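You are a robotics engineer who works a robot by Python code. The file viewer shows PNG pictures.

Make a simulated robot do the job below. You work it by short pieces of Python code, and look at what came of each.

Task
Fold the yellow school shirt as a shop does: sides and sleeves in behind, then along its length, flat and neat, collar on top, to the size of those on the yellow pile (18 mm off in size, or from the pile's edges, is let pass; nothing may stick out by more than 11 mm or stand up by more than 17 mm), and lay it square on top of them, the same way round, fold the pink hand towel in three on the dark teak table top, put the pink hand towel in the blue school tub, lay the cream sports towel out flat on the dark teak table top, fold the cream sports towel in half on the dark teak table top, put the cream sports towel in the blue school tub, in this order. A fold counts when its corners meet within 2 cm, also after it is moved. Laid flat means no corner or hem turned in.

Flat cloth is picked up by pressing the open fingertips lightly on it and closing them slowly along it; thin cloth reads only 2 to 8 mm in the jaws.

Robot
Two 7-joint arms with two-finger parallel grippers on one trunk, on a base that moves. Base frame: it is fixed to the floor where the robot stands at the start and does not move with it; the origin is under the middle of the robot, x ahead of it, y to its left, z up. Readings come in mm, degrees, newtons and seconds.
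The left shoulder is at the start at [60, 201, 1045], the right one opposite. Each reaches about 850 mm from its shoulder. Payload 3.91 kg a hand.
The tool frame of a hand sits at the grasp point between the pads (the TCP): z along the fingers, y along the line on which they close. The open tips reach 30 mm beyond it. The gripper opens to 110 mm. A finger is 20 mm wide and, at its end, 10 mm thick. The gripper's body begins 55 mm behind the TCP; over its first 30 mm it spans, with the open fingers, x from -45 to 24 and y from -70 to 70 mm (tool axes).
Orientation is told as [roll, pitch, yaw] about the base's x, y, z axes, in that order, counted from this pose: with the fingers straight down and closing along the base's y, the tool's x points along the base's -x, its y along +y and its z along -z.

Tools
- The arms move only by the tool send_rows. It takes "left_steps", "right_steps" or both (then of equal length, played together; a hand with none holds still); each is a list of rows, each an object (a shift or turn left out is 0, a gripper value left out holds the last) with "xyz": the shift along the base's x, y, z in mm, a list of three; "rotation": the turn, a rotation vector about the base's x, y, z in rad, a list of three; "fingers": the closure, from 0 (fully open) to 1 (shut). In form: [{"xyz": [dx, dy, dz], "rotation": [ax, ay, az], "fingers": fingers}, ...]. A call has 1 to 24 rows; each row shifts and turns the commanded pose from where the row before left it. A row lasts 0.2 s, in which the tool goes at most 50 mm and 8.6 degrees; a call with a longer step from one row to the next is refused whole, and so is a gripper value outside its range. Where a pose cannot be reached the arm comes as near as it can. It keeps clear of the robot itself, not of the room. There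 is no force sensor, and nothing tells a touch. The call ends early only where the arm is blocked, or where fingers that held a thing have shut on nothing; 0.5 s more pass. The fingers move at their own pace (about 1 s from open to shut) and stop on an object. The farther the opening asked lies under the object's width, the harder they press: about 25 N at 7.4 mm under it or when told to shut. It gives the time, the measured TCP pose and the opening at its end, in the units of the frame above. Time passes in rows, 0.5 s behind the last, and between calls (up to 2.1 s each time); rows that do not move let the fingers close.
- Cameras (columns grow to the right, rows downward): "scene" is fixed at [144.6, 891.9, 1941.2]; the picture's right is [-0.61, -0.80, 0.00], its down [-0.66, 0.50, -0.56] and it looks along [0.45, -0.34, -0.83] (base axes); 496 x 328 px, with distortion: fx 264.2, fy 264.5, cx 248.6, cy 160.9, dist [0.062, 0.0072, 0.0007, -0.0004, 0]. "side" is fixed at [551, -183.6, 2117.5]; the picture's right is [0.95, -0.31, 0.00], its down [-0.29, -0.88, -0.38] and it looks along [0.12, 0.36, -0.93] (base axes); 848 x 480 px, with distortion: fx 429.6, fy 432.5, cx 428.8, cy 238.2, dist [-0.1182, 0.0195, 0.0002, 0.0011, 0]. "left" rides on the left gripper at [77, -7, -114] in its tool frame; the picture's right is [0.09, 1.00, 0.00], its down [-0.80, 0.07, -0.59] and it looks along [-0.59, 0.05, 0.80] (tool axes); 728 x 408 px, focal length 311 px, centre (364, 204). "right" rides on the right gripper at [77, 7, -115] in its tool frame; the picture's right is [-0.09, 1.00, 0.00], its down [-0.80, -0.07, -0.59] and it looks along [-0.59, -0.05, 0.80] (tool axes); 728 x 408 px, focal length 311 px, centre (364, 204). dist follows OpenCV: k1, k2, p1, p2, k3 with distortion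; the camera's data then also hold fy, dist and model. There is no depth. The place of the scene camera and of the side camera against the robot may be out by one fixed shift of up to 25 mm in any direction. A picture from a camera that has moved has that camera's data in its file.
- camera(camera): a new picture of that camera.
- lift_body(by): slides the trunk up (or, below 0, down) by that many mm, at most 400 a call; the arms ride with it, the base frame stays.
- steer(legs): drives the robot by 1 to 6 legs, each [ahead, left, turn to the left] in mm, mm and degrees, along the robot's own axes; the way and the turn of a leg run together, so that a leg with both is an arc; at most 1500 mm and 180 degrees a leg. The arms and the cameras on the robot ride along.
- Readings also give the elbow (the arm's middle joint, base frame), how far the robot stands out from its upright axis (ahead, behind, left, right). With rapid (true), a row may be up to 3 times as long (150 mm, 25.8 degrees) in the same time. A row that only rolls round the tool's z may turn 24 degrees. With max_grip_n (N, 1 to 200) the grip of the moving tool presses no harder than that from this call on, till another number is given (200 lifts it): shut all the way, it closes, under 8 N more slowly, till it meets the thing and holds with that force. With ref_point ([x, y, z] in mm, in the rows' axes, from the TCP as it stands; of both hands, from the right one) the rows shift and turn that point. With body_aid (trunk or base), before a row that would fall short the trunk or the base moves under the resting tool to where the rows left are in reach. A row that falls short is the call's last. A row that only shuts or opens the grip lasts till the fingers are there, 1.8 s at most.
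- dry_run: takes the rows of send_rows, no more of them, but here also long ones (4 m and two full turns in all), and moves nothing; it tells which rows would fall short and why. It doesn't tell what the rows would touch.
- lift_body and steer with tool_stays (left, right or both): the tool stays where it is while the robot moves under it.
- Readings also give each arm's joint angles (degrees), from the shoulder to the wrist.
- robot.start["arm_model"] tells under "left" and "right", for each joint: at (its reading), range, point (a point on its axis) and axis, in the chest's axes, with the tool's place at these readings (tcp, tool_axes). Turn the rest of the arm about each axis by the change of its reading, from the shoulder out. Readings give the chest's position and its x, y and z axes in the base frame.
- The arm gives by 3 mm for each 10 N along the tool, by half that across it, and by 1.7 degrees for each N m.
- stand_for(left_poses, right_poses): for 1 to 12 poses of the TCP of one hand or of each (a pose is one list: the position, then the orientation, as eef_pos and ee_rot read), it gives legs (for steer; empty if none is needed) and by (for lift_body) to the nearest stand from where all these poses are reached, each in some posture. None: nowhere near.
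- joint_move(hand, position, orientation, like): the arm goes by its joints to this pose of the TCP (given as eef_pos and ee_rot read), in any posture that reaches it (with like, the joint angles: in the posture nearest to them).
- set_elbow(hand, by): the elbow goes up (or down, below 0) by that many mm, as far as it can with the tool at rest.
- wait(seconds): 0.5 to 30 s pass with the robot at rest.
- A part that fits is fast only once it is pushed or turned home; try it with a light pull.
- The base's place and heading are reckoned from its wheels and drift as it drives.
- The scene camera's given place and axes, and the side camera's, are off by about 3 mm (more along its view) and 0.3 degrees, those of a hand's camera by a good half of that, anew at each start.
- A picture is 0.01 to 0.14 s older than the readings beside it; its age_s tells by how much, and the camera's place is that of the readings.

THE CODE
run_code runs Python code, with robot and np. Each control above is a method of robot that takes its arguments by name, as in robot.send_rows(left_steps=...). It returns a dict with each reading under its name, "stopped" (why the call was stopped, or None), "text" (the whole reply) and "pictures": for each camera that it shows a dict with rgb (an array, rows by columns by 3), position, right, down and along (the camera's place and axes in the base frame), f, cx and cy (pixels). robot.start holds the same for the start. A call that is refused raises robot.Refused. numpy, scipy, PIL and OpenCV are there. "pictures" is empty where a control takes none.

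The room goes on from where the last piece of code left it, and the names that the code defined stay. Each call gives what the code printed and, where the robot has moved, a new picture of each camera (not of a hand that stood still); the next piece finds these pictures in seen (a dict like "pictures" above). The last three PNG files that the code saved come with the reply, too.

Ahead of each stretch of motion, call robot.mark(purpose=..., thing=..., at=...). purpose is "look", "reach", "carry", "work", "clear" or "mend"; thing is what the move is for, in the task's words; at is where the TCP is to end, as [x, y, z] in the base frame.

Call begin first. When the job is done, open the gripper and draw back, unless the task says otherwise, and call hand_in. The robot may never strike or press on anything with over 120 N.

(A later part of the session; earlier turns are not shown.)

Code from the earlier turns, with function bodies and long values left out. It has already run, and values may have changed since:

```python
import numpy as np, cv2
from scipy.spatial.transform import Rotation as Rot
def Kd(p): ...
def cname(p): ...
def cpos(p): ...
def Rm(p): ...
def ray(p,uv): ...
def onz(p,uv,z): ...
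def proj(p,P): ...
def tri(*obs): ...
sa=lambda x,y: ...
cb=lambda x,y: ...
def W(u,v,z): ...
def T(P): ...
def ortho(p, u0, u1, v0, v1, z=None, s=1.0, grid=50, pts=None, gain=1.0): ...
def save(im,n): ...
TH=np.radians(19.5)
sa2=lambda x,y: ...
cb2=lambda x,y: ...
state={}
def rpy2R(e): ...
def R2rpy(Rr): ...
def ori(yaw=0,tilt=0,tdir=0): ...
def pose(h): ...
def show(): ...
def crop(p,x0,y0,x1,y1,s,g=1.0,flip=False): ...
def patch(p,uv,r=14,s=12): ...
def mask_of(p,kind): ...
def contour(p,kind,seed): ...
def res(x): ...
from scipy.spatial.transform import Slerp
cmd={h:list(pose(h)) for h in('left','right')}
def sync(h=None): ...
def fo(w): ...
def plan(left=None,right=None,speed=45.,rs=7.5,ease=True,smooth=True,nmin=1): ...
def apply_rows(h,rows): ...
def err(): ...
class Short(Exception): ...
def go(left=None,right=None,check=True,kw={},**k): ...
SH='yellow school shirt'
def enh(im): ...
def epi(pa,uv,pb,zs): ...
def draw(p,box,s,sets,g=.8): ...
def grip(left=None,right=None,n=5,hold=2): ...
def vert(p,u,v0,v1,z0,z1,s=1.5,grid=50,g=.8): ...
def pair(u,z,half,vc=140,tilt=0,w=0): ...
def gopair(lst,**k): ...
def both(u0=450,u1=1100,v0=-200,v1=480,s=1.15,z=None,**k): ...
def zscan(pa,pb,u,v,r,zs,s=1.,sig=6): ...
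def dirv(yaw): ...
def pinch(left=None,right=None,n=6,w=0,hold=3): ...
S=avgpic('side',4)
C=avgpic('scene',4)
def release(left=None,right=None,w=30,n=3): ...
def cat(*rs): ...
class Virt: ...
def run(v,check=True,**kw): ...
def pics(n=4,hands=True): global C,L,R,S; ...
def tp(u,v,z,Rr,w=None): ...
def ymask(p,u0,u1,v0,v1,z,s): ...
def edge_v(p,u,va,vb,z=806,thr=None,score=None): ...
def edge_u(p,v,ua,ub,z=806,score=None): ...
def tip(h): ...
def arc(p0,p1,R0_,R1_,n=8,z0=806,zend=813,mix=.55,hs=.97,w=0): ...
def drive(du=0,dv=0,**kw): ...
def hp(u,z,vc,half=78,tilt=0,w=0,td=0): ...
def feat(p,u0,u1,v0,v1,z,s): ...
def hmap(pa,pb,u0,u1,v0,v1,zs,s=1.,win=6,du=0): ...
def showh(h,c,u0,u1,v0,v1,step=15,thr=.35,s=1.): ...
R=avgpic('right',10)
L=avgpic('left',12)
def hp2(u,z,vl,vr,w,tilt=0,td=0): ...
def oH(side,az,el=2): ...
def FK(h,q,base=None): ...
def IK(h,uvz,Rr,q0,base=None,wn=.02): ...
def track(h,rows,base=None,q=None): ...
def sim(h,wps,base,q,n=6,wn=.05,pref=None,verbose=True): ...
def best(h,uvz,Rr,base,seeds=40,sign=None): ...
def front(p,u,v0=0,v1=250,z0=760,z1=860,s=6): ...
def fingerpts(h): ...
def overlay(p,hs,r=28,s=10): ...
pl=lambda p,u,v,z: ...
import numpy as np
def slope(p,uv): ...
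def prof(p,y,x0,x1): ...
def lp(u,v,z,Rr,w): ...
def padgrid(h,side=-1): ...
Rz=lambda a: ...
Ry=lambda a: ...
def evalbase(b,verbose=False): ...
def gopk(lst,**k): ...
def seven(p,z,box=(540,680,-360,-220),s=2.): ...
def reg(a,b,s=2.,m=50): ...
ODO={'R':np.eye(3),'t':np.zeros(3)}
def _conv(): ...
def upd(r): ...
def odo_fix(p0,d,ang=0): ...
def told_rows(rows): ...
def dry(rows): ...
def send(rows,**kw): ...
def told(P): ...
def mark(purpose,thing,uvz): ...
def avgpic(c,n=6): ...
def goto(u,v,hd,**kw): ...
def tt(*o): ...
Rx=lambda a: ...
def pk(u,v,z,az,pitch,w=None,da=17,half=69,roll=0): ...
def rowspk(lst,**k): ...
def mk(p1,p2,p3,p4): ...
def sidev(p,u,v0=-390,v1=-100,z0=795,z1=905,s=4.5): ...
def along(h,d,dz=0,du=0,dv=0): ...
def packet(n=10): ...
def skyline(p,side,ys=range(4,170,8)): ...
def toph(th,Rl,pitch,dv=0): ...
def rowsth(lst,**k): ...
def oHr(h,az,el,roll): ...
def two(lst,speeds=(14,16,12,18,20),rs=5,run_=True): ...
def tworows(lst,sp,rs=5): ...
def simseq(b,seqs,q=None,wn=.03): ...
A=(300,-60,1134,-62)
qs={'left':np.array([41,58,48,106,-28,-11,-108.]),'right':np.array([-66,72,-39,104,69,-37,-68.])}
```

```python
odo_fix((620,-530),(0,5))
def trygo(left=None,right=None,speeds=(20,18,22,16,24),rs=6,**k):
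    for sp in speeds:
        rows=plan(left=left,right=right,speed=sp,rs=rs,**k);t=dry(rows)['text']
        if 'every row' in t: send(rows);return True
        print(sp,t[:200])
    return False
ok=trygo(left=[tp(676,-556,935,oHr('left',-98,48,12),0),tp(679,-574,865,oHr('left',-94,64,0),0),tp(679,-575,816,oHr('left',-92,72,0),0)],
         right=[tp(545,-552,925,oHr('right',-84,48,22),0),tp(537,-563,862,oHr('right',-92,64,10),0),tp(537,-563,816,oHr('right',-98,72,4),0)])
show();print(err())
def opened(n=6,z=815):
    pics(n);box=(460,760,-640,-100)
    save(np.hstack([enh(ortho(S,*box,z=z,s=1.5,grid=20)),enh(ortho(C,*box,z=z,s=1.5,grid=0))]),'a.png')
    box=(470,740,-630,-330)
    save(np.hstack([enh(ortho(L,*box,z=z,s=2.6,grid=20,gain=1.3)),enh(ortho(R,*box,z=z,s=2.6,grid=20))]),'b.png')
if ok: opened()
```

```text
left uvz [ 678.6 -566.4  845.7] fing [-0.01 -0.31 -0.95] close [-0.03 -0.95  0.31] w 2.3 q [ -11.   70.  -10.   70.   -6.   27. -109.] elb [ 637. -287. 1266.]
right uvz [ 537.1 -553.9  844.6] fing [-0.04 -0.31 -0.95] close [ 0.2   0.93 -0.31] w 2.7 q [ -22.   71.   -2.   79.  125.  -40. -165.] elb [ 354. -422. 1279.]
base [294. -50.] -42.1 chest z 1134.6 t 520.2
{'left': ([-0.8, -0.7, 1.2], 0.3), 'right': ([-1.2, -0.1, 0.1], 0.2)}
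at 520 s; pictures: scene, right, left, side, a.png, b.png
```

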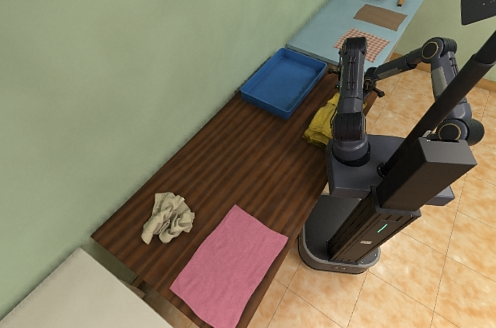

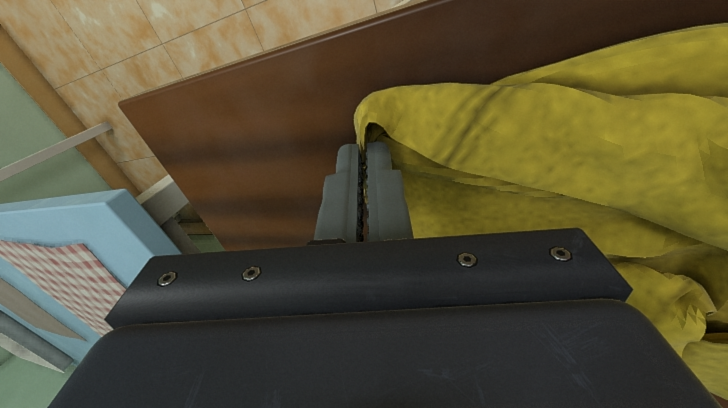

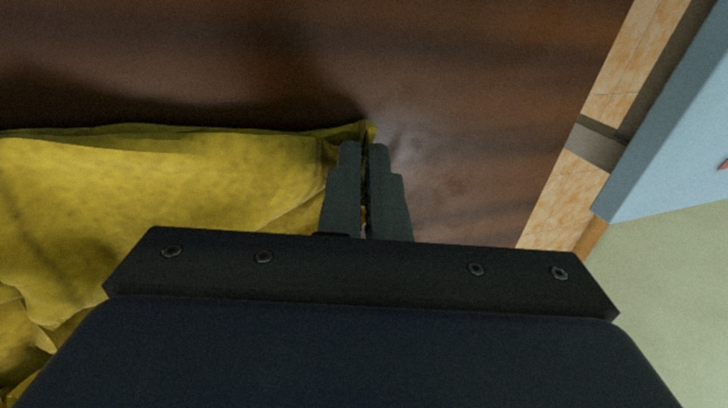

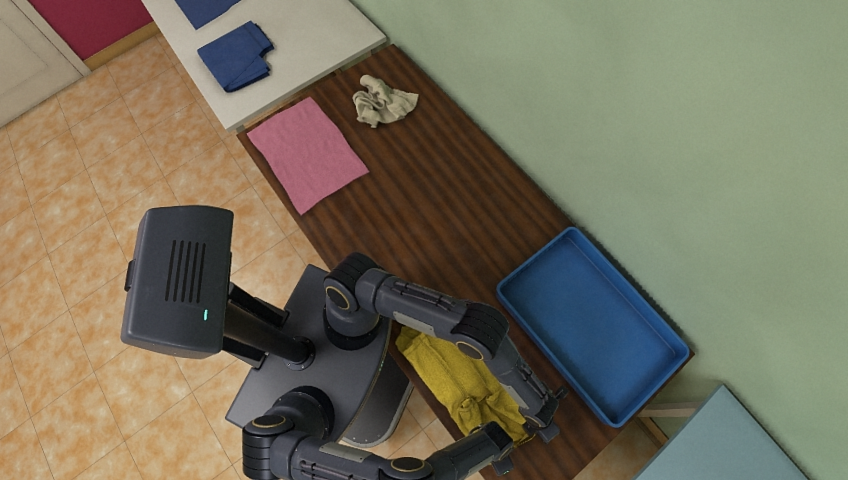

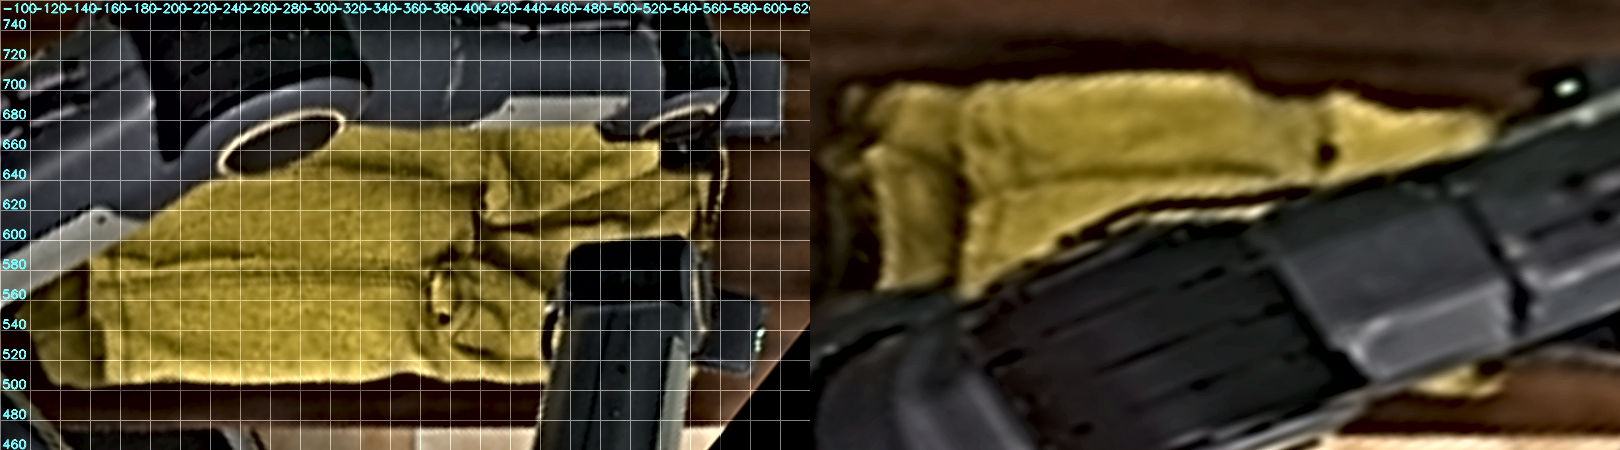

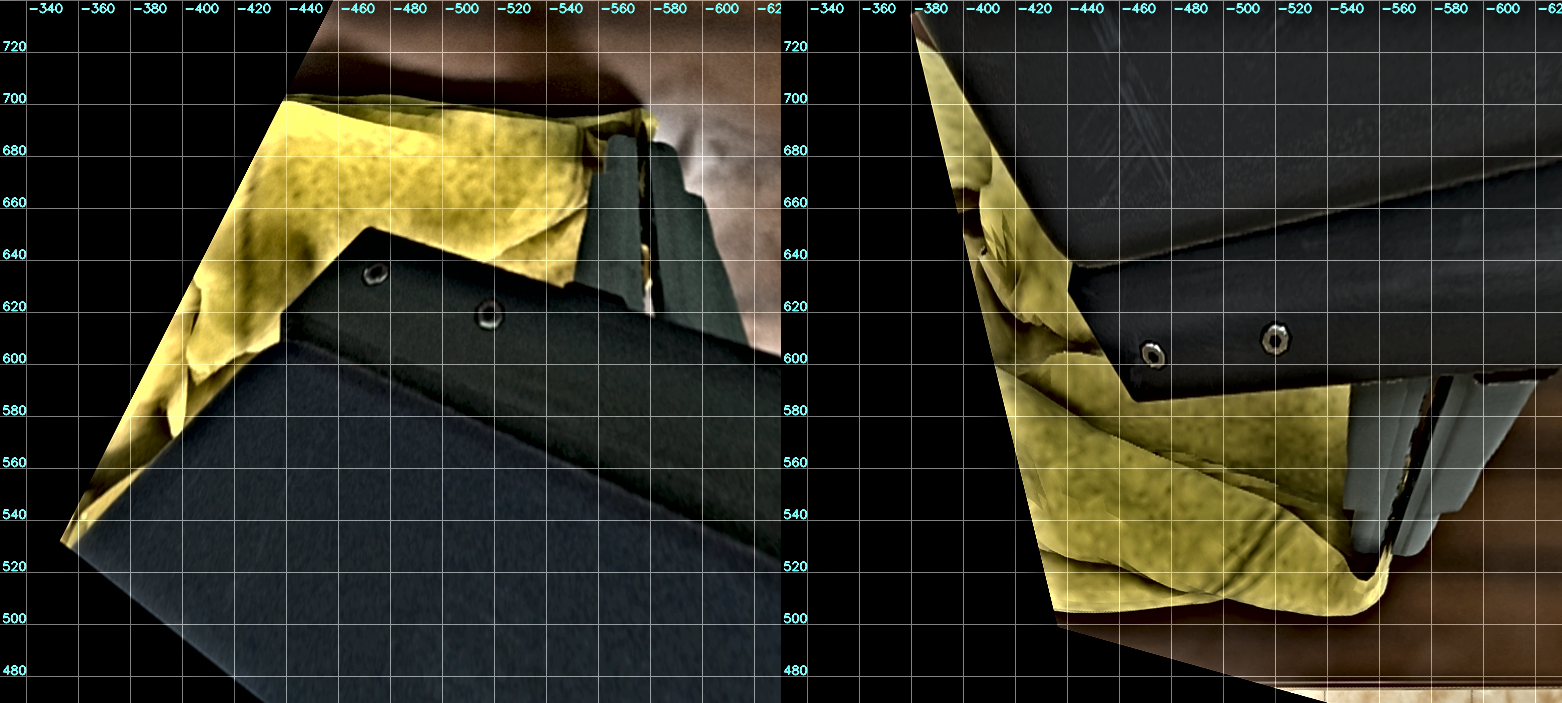

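```python
mark('mend',SH,(690,-500,1010))
with Virt() as v:
    v.add(release(left=(0,-9,1),right=(-1,-9,1),w=22,n=3))
    v.add(plan(left=[tp(680,-615,818,cmd['left'][1],22),tp(684,-620,860,cmd['left'][1],30),tp(700,-510,985,oH('left',-92,85),40)],
               right=[tp(533,-603,818,cmd['right'][1],22),tp(528,-608,860,cmd['right'][1],30),tp(490,-520,985,oH('right',-105,78),40)],speed=25))
run(v)
show();print(err())
def jmove(h,uvz,Rr,like):
    r=upd(robot.joint_move(hand=h,position=[float(a) for a in told(W(*uvz))],orientation=[float(a) for a in R2rpy(ODO['R'].T@Rr)],like=[float(a) for a in like]))
    cmd[h]=[W(*uvz),Rr.copy()]
    return r
bb=T([*state['robot x, y, heading'][:2],0]);print(bb)
o=best('right',(500,-490,1010),ori(0),(bb[0],bb[1],1134,-61.6),sign=1)
for m,q in o[:6]: print(round(m),q.round(),T(FK('right',q,(bb[0],bb[1],1134,-61.6))[2][3]).round())
opened()
```

```text
left uvz [ 699.7 -508.3 1016. ] fing [ 0.   -0.09 -1.  ] close [-0.03 -1.    0.09] w 39.3 q [ -17.   50.  -14.   72.   -8.   58. -109.] elb [ 622. -221. 1366.]
right uvz [ 490.8 -513.4 1014.4] fing [-0.05 -0.2  -0.98] close [ 0.25  0.94 -0.21] w 39.6 q [ -11.   47.   22.   92.  127.  -62. -168.] elb [ 230. -425. 1369.]
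base [294. -50.] -42.1 chest z 1134.9 t 523.5
{'left': ([-0.4, -0.9, 1.1], 0.2), 'right': ([-0.8, 0.6, 0.1], 0.4)}
[294.1629357  -50.19432763   0.        ]
61 [-38.  48. -21.  88.  -3.  54. -37.] [ 299. -339. 1400.]
61 [-34.  47. -16.  88.  -9.  54. -33.] [ 288. -353. 1398.]
61 [-32.  47. -11.  88. -13.  54. -30.] [ 280. -363. 1396.]
60 [-29.  46.  -8.  88. -16.  55. -28.] [ 275. -370. 1394.]
60 [-29.  46.  -7.  88. -16.  55. -28.] [ 274. -371. 1394.]
60 [-27.  46.  -4.  88. -19.  55. -26.] [ 269. -378. 1392.]
at 523 s; pictures: scene, right, left, side, a.png, b.png
```

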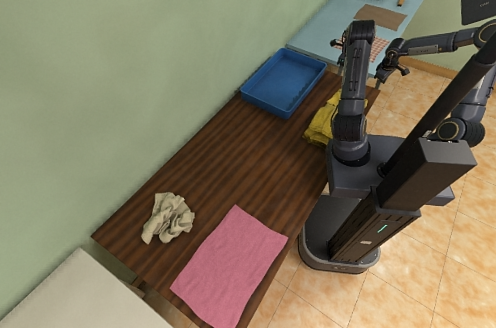

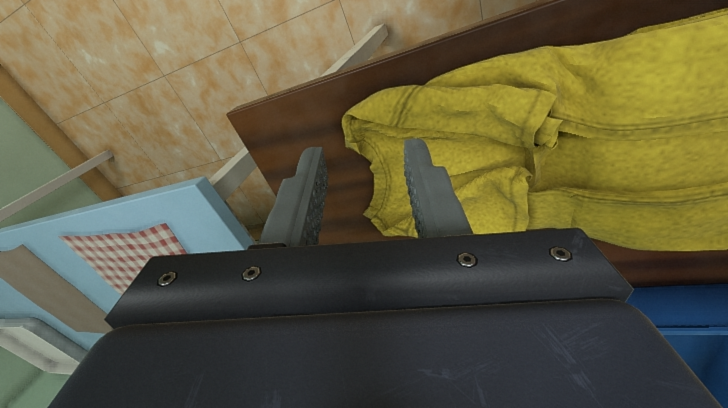

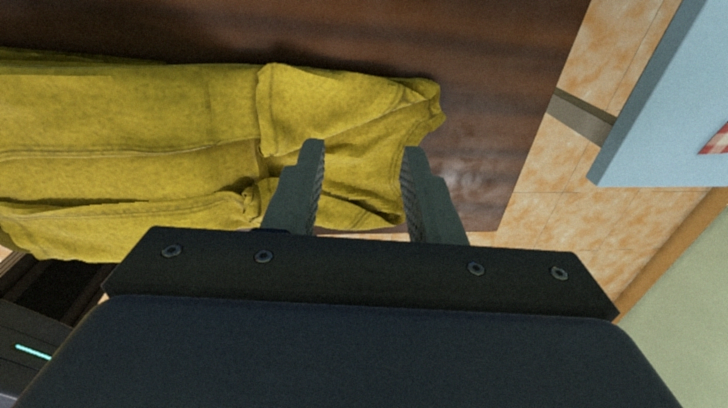

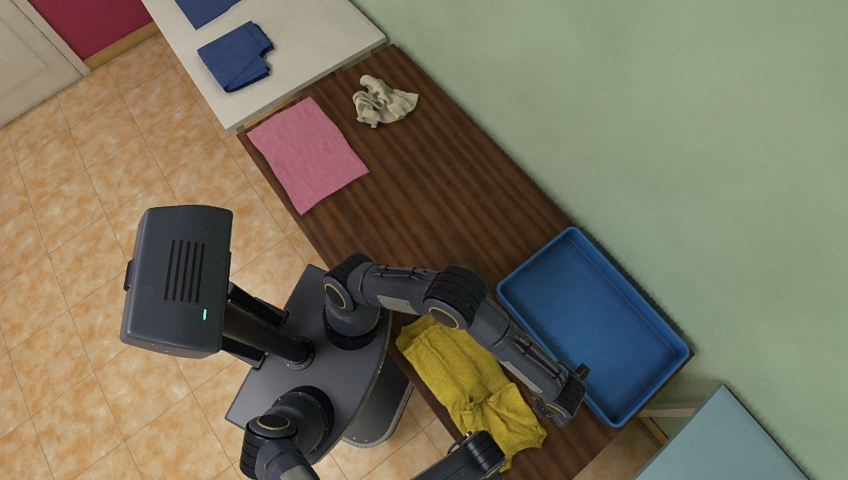

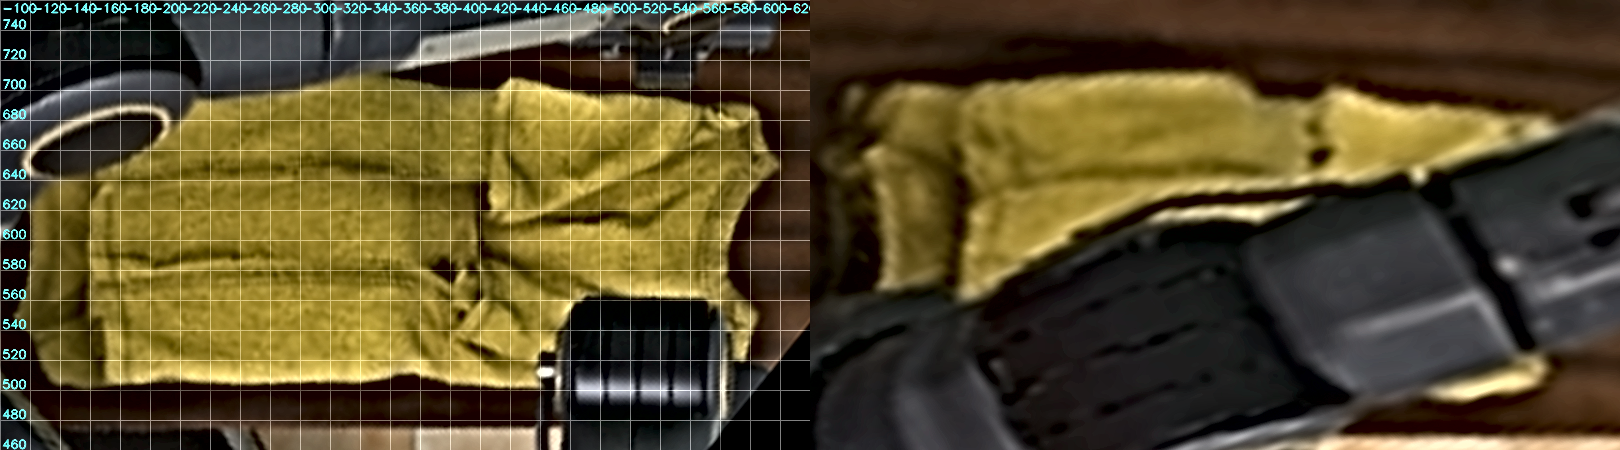

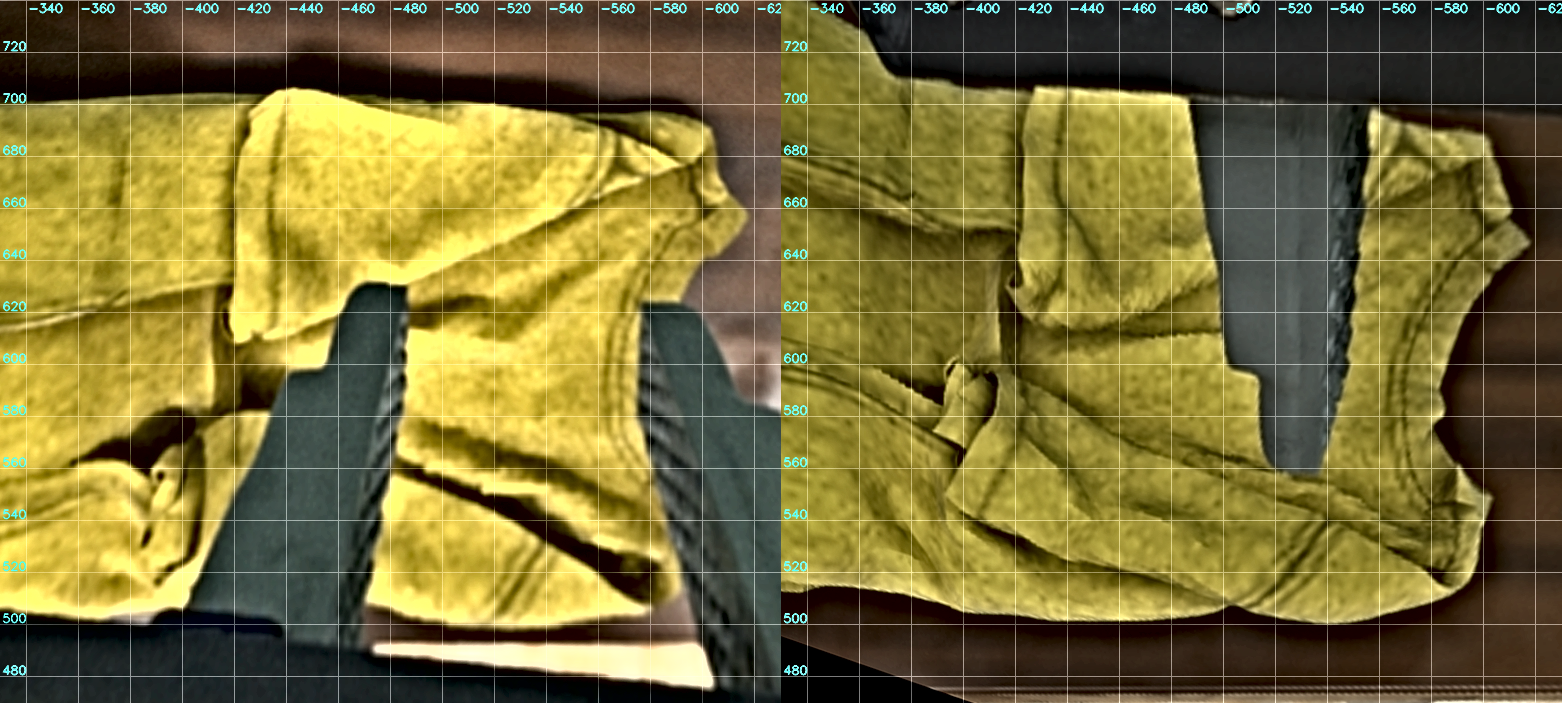

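```python
Lk,Rk=L,R
mark('mend',SH,(470,-470,1000))
r=jmove('right',(470,-470,1000),ori(0),[-30,48,-8,92,-16,52,-28])
show();print(err())
pics(8)
def hmap2(pa,pb,u0,u1,v0,v1,zs,s=1.5,win=3.5):
    sc=[]
    for z in zs:
        a,ia=feat(pa,u0,u1,v0,v1,z,s);b,ib=feat(pb,u0,u1,v0,v1,z,s)
        G=lambda x:cv2.GaussianBlur(x,(0,0),win*s)
        c=G(a*b)/np.sqrt(G(a*a)*G(b*b)+1e-12)
        ok=lambda im:((im[...,1]-im[...,2])>14)
        sc.append(c*(ok(ia)&ok(ib)))
    sc=np.array(sc);return np.array(zs)[sc.argmax(0)],sc.max(0)
h_,c_=hmap2(Rk,R,495,665,-600,-360,list(np.arange(800,872,1.5)))
showh(h_,c_,495,665,-600,-360,step=10,thr=.5,s=1.5)
save(enh(crop(R,200,60,600,245,3.8,.8)),'a.png')
box=(480,720,-625,-345)
save(np.hstack([enh(ortho(S,*box,z=815,s=2.7,grid=20)),enh(ortho(R,*box,z=815,s=2.7,grid=20))]),'b.png')
```

```text
left uvz [ 699.7 -508.4 1015.7] fing [-0.   -0.09 -1.  ] close [-0.03 -1.    0.09] w 39.3 q [ -17.   50.  -14.   72.   -8.   58. -109.] elb [ 622. -221. 1366.]
right uvz [ 469.3 -470.   999.9] fing [-0. -0. -1.] close [-0.  1. -0.] w 39.6 q [-30.  42.  -9.  98. -17.  49. -27.] elb [ 258. -360. 1410.]
base [294. -50.] -42.1 chest z 1135.1 t 527.5
{'left': ([-0.4, -1.0, 0.8], 0.1), 'right': ([-0.7, -0.0, -0.1], 0.2)}
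      -360 -370 -380 -390 -400 -410 -420 -430 -440 -450 -460 -470 -480 -490 -500 -510 -520 -530 -540 -550 -560 -570 -580 -590
 665     .    .    .    .    .    .    .   15   14    3    3    3    3    5    .    .    .    .    .    .    .    .    .    .
 655     .    .    .    .    .    .    2    6   17    6    2    6    8    .    .    .    .    .    .    .    .    .    .    .
 645     .    .    .    .    .    .   12   15   18    6    3    6    9   -1    .    .    .    .    .    .    .    .    .    .
 635     .    .    .    .    .    .    .   26   24    9    8    5    0    0    .    .    .    .    .    .    .    .    .    .
 625    39    .    .    .    .    .    .   35   17    0    8   -1    2    2    .    .    .    .    .    .    .    .    .    .
 615    35    .    .    .    .    .    .   47    6    0   -1   -1    3    5    .    .    .    .    .    .    .    .    .    .
 605    39    .    .    .    .    .    .   59    5    0    2   -1    0   -1    .    .    .    .    .    .    .    .    .    .
 595    39   35   18    .    .    .    .   68   -2   -2   -2   -2   -2   -2   -2    .    .    .    .    .    .    .    .   -1
 585    42   35   27    .    .    .    .    .    6   -1    0   -2   -2   -2   -2    .    .    .    .    .    .    .    8    3
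 575    42   35   30    .    .    .    .    .   14    5    2    2    2   -1   -2   -2    .    .    .    .    .    .    2   -2
 565    44   32   26   30    .    .    .    .    .   12    8    5    3    3    0    0    .    .    .    .   12   -2   -2   -2
 555    44   38   24   24    .    .    .    .    .   15   14   12    9    8    6    6    .    .    .    .   -2   -2   -2    5
 545    42   38   26   26   21    .    .    .   20   20   18   17   15   14   12    9    .    .    .    .    2    2   -2    2
 535    45   36   14   11   21   15   -2    0    5   21   20   18   20   17   15   11    .    .    9    9    9    6    6    6
 525    41   33   18    9   17   18   12    6   11   12   14   11   20   20   18   18   15   15   17   15   12   12   12   14
 515     8    3    3    2   -1   -1   -1   -1    5    3   -2    8    9   -2   -2   18   20   20   17   14    2    2    5    9
 505     .    .    .    .    6    3    0   -2   -2   -1   -2   -2   -2   -1    9    8    5    3    2    2    2    2    3    6
at 528 s; pictures: scene, right, side, a.png, b.png
```

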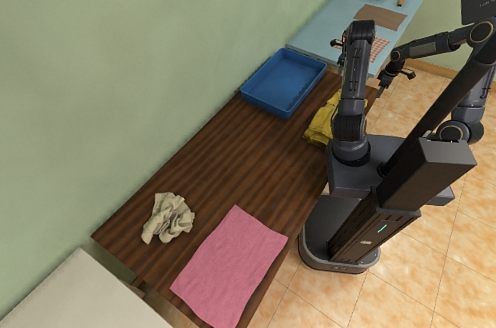

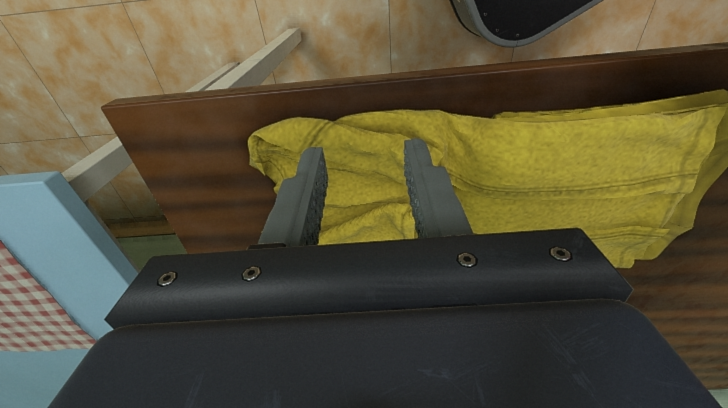

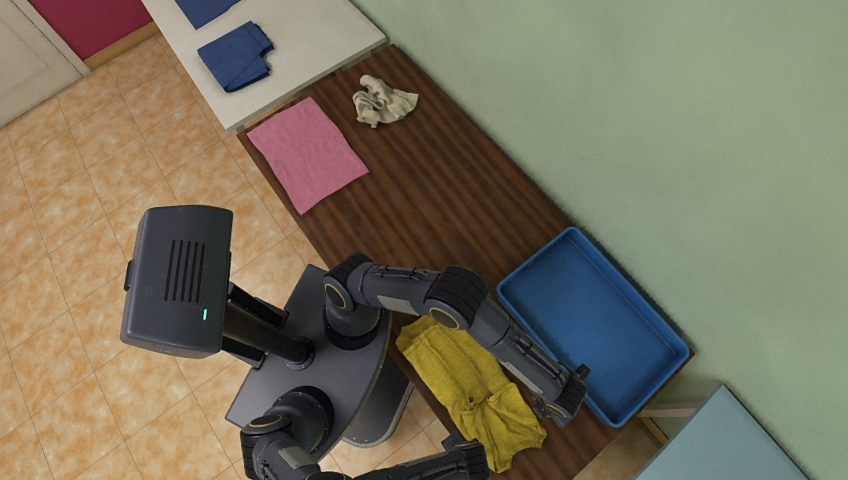

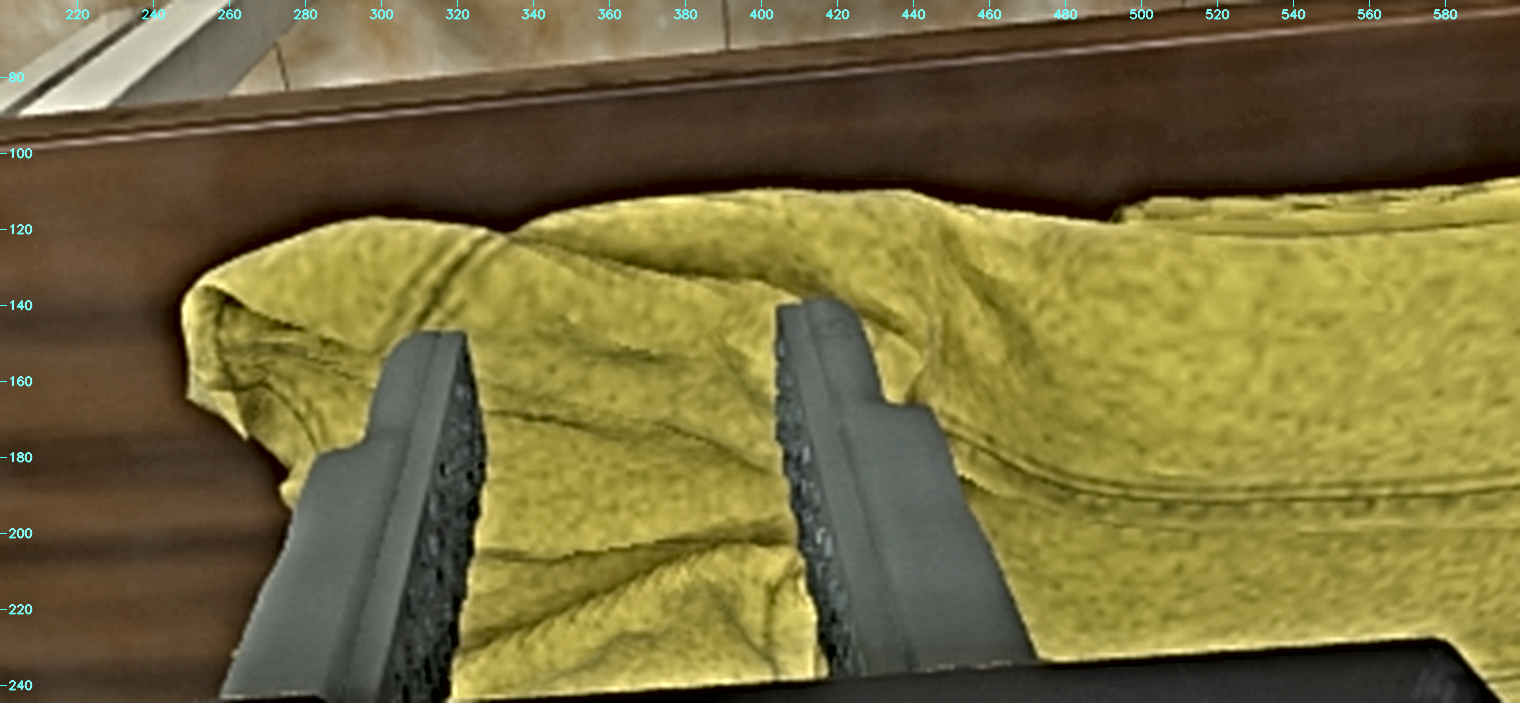

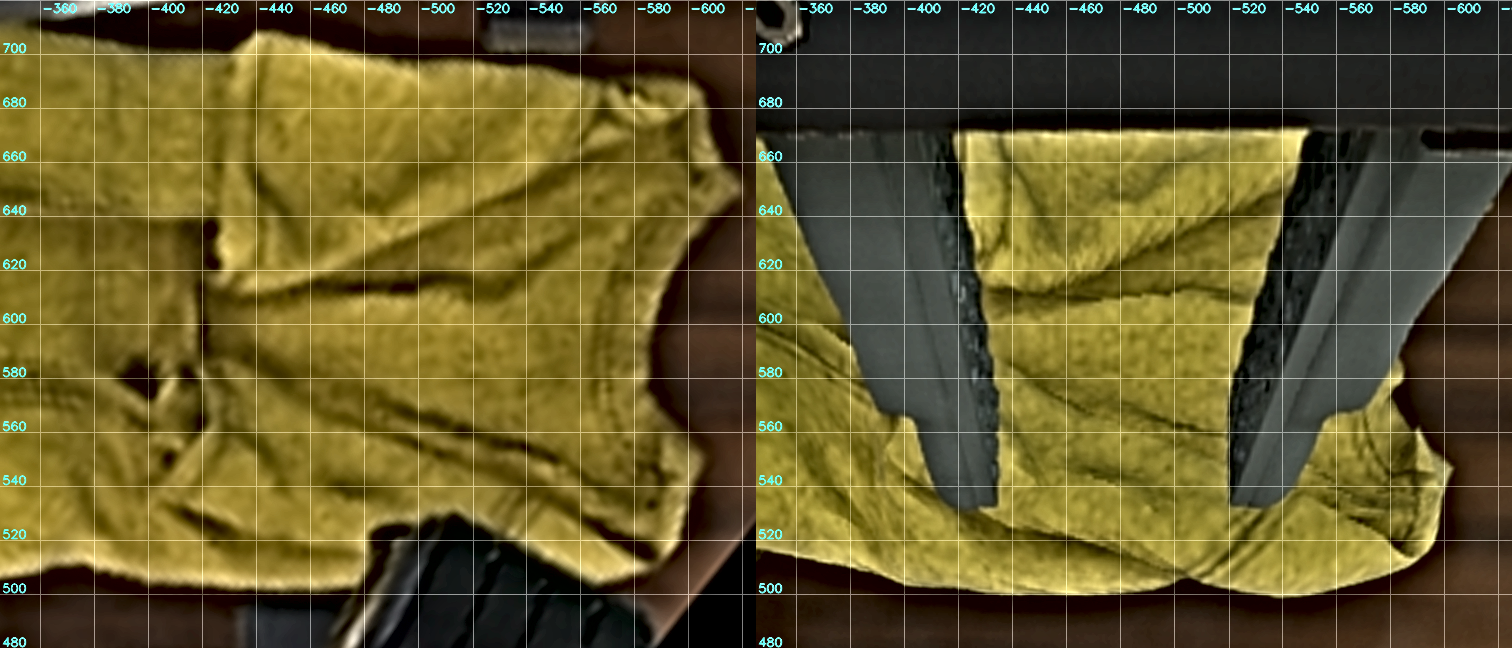

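```python
import inspect
show()
```

```text
left uvz [ 699.7 -508.4 1015.7] fing [-0.   -0.09 -1.  ] close [-0.03 -1.    0.09] w 39.3 q [ -17.   50.  -14.   72.   -8.   58. -109.] elb [ 622. -221. 1366.]
right uvz [ 469.3 -470.   999.9] fing [-0. -0. -1.] close [-0.  1. -0.] w 39.6 q [-30.  42.  -9.  98. -17.  49. -27.] elb [ 258. -360. 1410.]
base [294. -50.] -42.1 chest z 1135.1 t 527.5
at 528 s; pictures: none, as the robot has not moved
```

```python
pics(6)
save(ortho(S,440,780,-680,-60,z=815,s=2.0),'a.png')
save(L['rgb'],'b.png'); save(R['rgb'],'c.png')
```

```text
at 528 s; pictures: a.png, b.png, c.png
```

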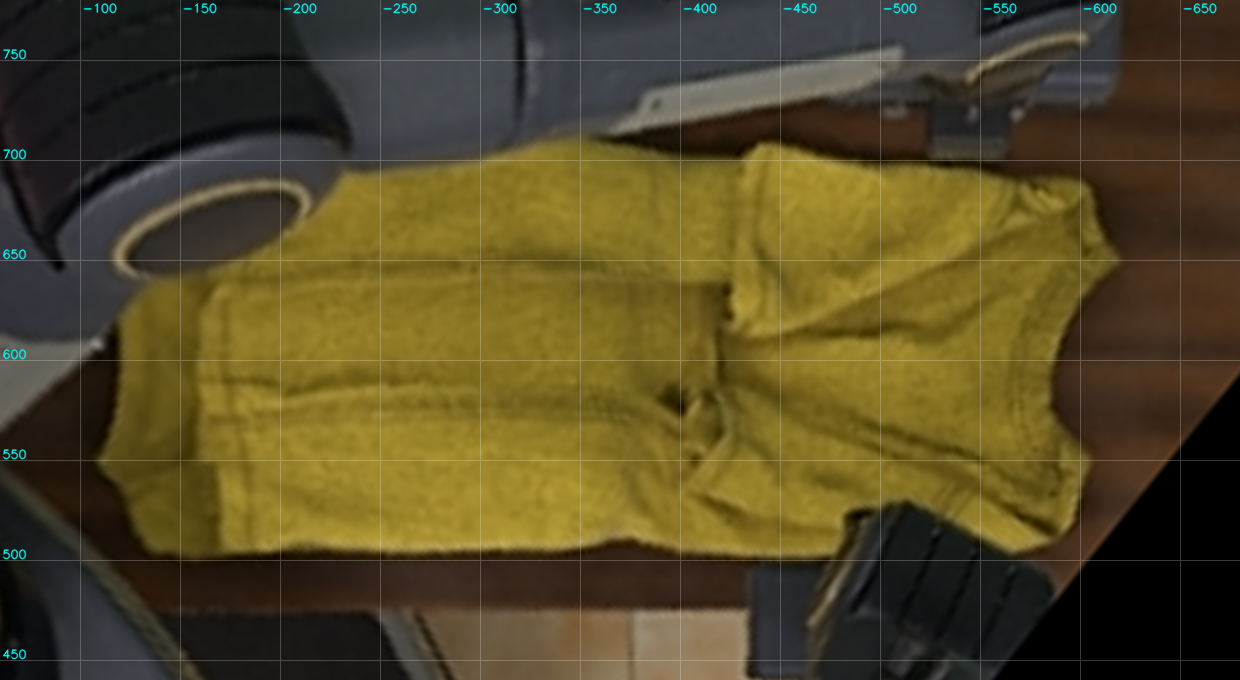

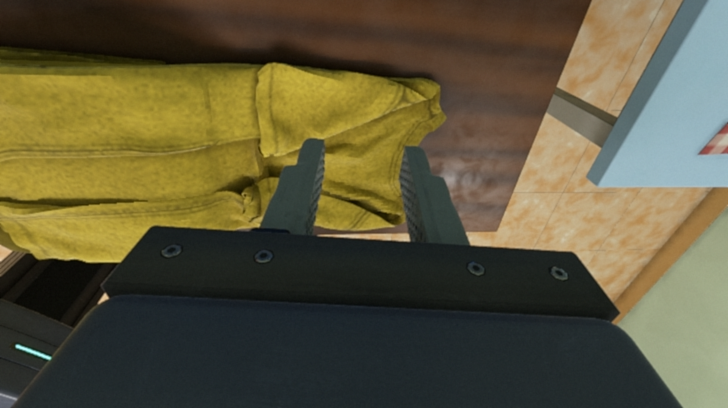

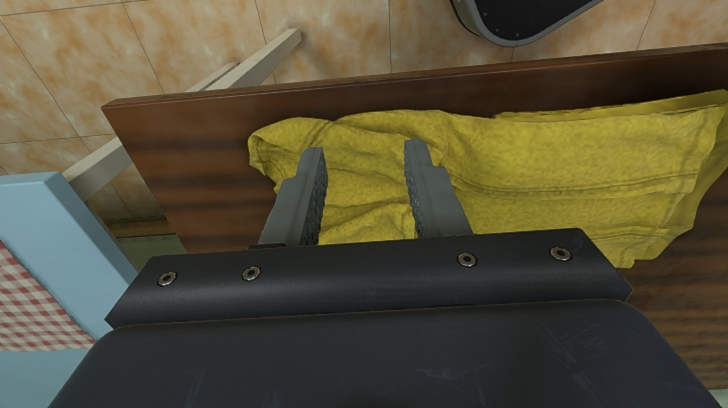

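```python
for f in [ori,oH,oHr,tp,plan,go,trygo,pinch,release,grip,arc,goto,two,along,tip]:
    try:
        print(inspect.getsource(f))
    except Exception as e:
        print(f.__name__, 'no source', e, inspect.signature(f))
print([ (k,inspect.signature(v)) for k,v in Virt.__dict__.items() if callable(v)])
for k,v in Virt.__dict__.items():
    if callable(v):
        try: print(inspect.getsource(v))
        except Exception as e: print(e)
box=(480,730,-630,-340)
save(np.hstack([enh(ortho(S,*box,z=812,s=2.6,grid=20)),enh(ortho(L,*box,z=812,s=2.6,grid=20,gain=1.3))]),'a.png')
save(enh(crop(L,180,40,470,240,4.5,.6)),'b.png')
save(enh(crop(R,230,90,560,250,4.2,.6)),'c.png')
```

```text
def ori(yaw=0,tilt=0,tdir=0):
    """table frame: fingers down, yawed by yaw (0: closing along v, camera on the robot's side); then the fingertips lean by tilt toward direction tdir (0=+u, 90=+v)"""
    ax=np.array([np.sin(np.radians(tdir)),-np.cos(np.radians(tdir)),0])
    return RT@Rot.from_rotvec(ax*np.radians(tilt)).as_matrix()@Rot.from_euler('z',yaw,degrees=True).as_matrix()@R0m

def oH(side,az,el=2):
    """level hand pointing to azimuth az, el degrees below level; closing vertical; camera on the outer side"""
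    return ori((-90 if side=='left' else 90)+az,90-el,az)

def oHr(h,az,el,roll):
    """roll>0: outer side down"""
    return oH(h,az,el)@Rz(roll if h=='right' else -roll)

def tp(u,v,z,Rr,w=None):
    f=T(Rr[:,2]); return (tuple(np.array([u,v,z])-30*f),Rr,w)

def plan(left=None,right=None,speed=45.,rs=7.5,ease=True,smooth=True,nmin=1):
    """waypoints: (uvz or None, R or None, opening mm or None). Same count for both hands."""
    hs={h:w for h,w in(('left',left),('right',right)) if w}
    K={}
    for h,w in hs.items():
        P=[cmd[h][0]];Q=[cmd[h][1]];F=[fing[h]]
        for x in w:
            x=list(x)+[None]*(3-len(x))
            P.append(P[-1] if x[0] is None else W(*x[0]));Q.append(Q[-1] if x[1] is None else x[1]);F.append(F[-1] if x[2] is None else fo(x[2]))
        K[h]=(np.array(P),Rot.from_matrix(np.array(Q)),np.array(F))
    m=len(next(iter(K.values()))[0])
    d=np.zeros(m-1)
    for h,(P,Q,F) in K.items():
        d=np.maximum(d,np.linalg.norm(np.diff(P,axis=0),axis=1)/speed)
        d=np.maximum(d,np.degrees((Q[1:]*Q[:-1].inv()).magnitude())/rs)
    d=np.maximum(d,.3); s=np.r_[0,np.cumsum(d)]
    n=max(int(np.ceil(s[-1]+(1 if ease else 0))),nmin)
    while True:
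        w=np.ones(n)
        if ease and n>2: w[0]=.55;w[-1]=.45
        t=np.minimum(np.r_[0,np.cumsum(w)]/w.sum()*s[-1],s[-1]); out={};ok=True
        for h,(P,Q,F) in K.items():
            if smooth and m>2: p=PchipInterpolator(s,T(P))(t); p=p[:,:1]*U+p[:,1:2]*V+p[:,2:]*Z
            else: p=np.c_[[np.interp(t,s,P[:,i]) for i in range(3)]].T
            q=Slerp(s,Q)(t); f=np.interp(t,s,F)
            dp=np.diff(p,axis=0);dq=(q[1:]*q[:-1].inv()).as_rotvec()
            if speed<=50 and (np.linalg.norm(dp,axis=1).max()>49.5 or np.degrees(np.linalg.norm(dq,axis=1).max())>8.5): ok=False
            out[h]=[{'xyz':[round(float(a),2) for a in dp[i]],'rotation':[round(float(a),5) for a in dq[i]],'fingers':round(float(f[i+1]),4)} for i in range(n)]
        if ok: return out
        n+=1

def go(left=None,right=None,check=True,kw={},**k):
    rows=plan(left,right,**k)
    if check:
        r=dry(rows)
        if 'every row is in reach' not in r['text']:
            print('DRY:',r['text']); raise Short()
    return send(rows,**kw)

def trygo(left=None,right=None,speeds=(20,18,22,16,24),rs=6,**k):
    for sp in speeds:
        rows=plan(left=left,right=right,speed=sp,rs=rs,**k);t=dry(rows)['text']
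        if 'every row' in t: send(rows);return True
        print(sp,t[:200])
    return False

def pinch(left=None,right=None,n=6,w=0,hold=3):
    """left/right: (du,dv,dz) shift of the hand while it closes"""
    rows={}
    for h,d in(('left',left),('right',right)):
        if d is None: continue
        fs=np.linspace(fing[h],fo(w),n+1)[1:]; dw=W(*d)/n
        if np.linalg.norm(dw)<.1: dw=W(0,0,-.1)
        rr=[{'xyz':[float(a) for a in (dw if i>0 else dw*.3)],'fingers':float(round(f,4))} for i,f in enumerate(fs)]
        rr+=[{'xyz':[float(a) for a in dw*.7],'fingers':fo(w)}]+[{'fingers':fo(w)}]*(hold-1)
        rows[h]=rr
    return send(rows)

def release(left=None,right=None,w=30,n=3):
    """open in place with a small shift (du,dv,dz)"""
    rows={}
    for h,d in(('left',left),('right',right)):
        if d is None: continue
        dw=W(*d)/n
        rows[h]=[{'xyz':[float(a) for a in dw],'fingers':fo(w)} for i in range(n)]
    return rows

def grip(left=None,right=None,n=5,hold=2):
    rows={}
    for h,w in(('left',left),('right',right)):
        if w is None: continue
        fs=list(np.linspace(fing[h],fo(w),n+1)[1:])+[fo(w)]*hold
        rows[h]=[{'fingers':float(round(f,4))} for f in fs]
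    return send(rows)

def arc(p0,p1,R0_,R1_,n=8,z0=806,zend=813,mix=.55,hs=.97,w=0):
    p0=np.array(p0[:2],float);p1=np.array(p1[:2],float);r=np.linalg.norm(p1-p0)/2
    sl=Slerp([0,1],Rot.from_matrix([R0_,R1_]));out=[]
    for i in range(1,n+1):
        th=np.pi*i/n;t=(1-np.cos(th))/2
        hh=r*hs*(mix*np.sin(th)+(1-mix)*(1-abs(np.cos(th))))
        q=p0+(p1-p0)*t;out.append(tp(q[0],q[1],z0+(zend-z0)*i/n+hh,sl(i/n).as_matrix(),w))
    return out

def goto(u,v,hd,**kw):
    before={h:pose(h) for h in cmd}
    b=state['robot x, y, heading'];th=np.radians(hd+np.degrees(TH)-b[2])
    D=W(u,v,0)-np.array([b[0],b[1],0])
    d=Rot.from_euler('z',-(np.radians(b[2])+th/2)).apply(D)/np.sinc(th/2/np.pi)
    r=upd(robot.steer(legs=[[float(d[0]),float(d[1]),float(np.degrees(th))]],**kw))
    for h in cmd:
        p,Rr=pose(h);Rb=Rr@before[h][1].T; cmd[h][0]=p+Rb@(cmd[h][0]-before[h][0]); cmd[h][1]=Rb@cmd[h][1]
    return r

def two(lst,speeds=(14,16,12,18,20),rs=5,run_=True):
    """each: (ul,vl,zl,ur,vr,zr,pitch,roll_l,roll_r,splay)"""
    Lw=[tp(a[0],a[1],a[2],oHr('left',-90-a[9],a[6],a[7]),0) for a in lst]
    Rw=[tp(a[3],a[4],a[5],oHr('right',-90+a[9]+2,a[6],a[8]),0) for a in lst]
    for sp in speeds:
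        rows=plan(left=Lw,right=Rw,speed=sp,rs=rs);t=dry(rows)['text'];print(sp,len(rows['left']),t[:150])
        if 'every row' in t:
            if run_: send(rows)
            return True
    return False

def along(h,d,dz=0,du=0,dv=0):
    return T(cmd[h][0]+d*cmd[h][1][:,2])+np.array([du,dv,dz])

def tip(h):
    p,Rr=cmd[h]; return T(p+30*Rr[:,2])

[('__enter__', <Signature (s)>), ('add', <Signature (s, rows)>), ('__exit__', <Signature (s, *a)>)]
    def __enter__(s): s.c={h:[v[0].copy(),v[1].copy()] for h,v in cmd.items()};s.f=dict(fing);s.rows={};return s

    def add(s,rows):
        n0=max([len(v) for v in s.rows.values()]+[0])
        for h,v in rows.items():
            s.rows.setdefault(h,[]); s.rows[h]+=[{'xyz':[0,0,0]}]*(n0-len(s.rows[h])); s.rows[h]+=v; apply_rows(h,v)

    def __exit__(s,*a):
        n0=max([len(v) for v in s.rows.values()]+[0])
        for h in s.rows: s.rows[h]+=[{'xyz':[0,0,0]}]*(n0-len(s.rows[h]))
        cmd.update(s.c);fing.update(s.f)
at 528 s; pictures: a.png, b.png, c.png
```

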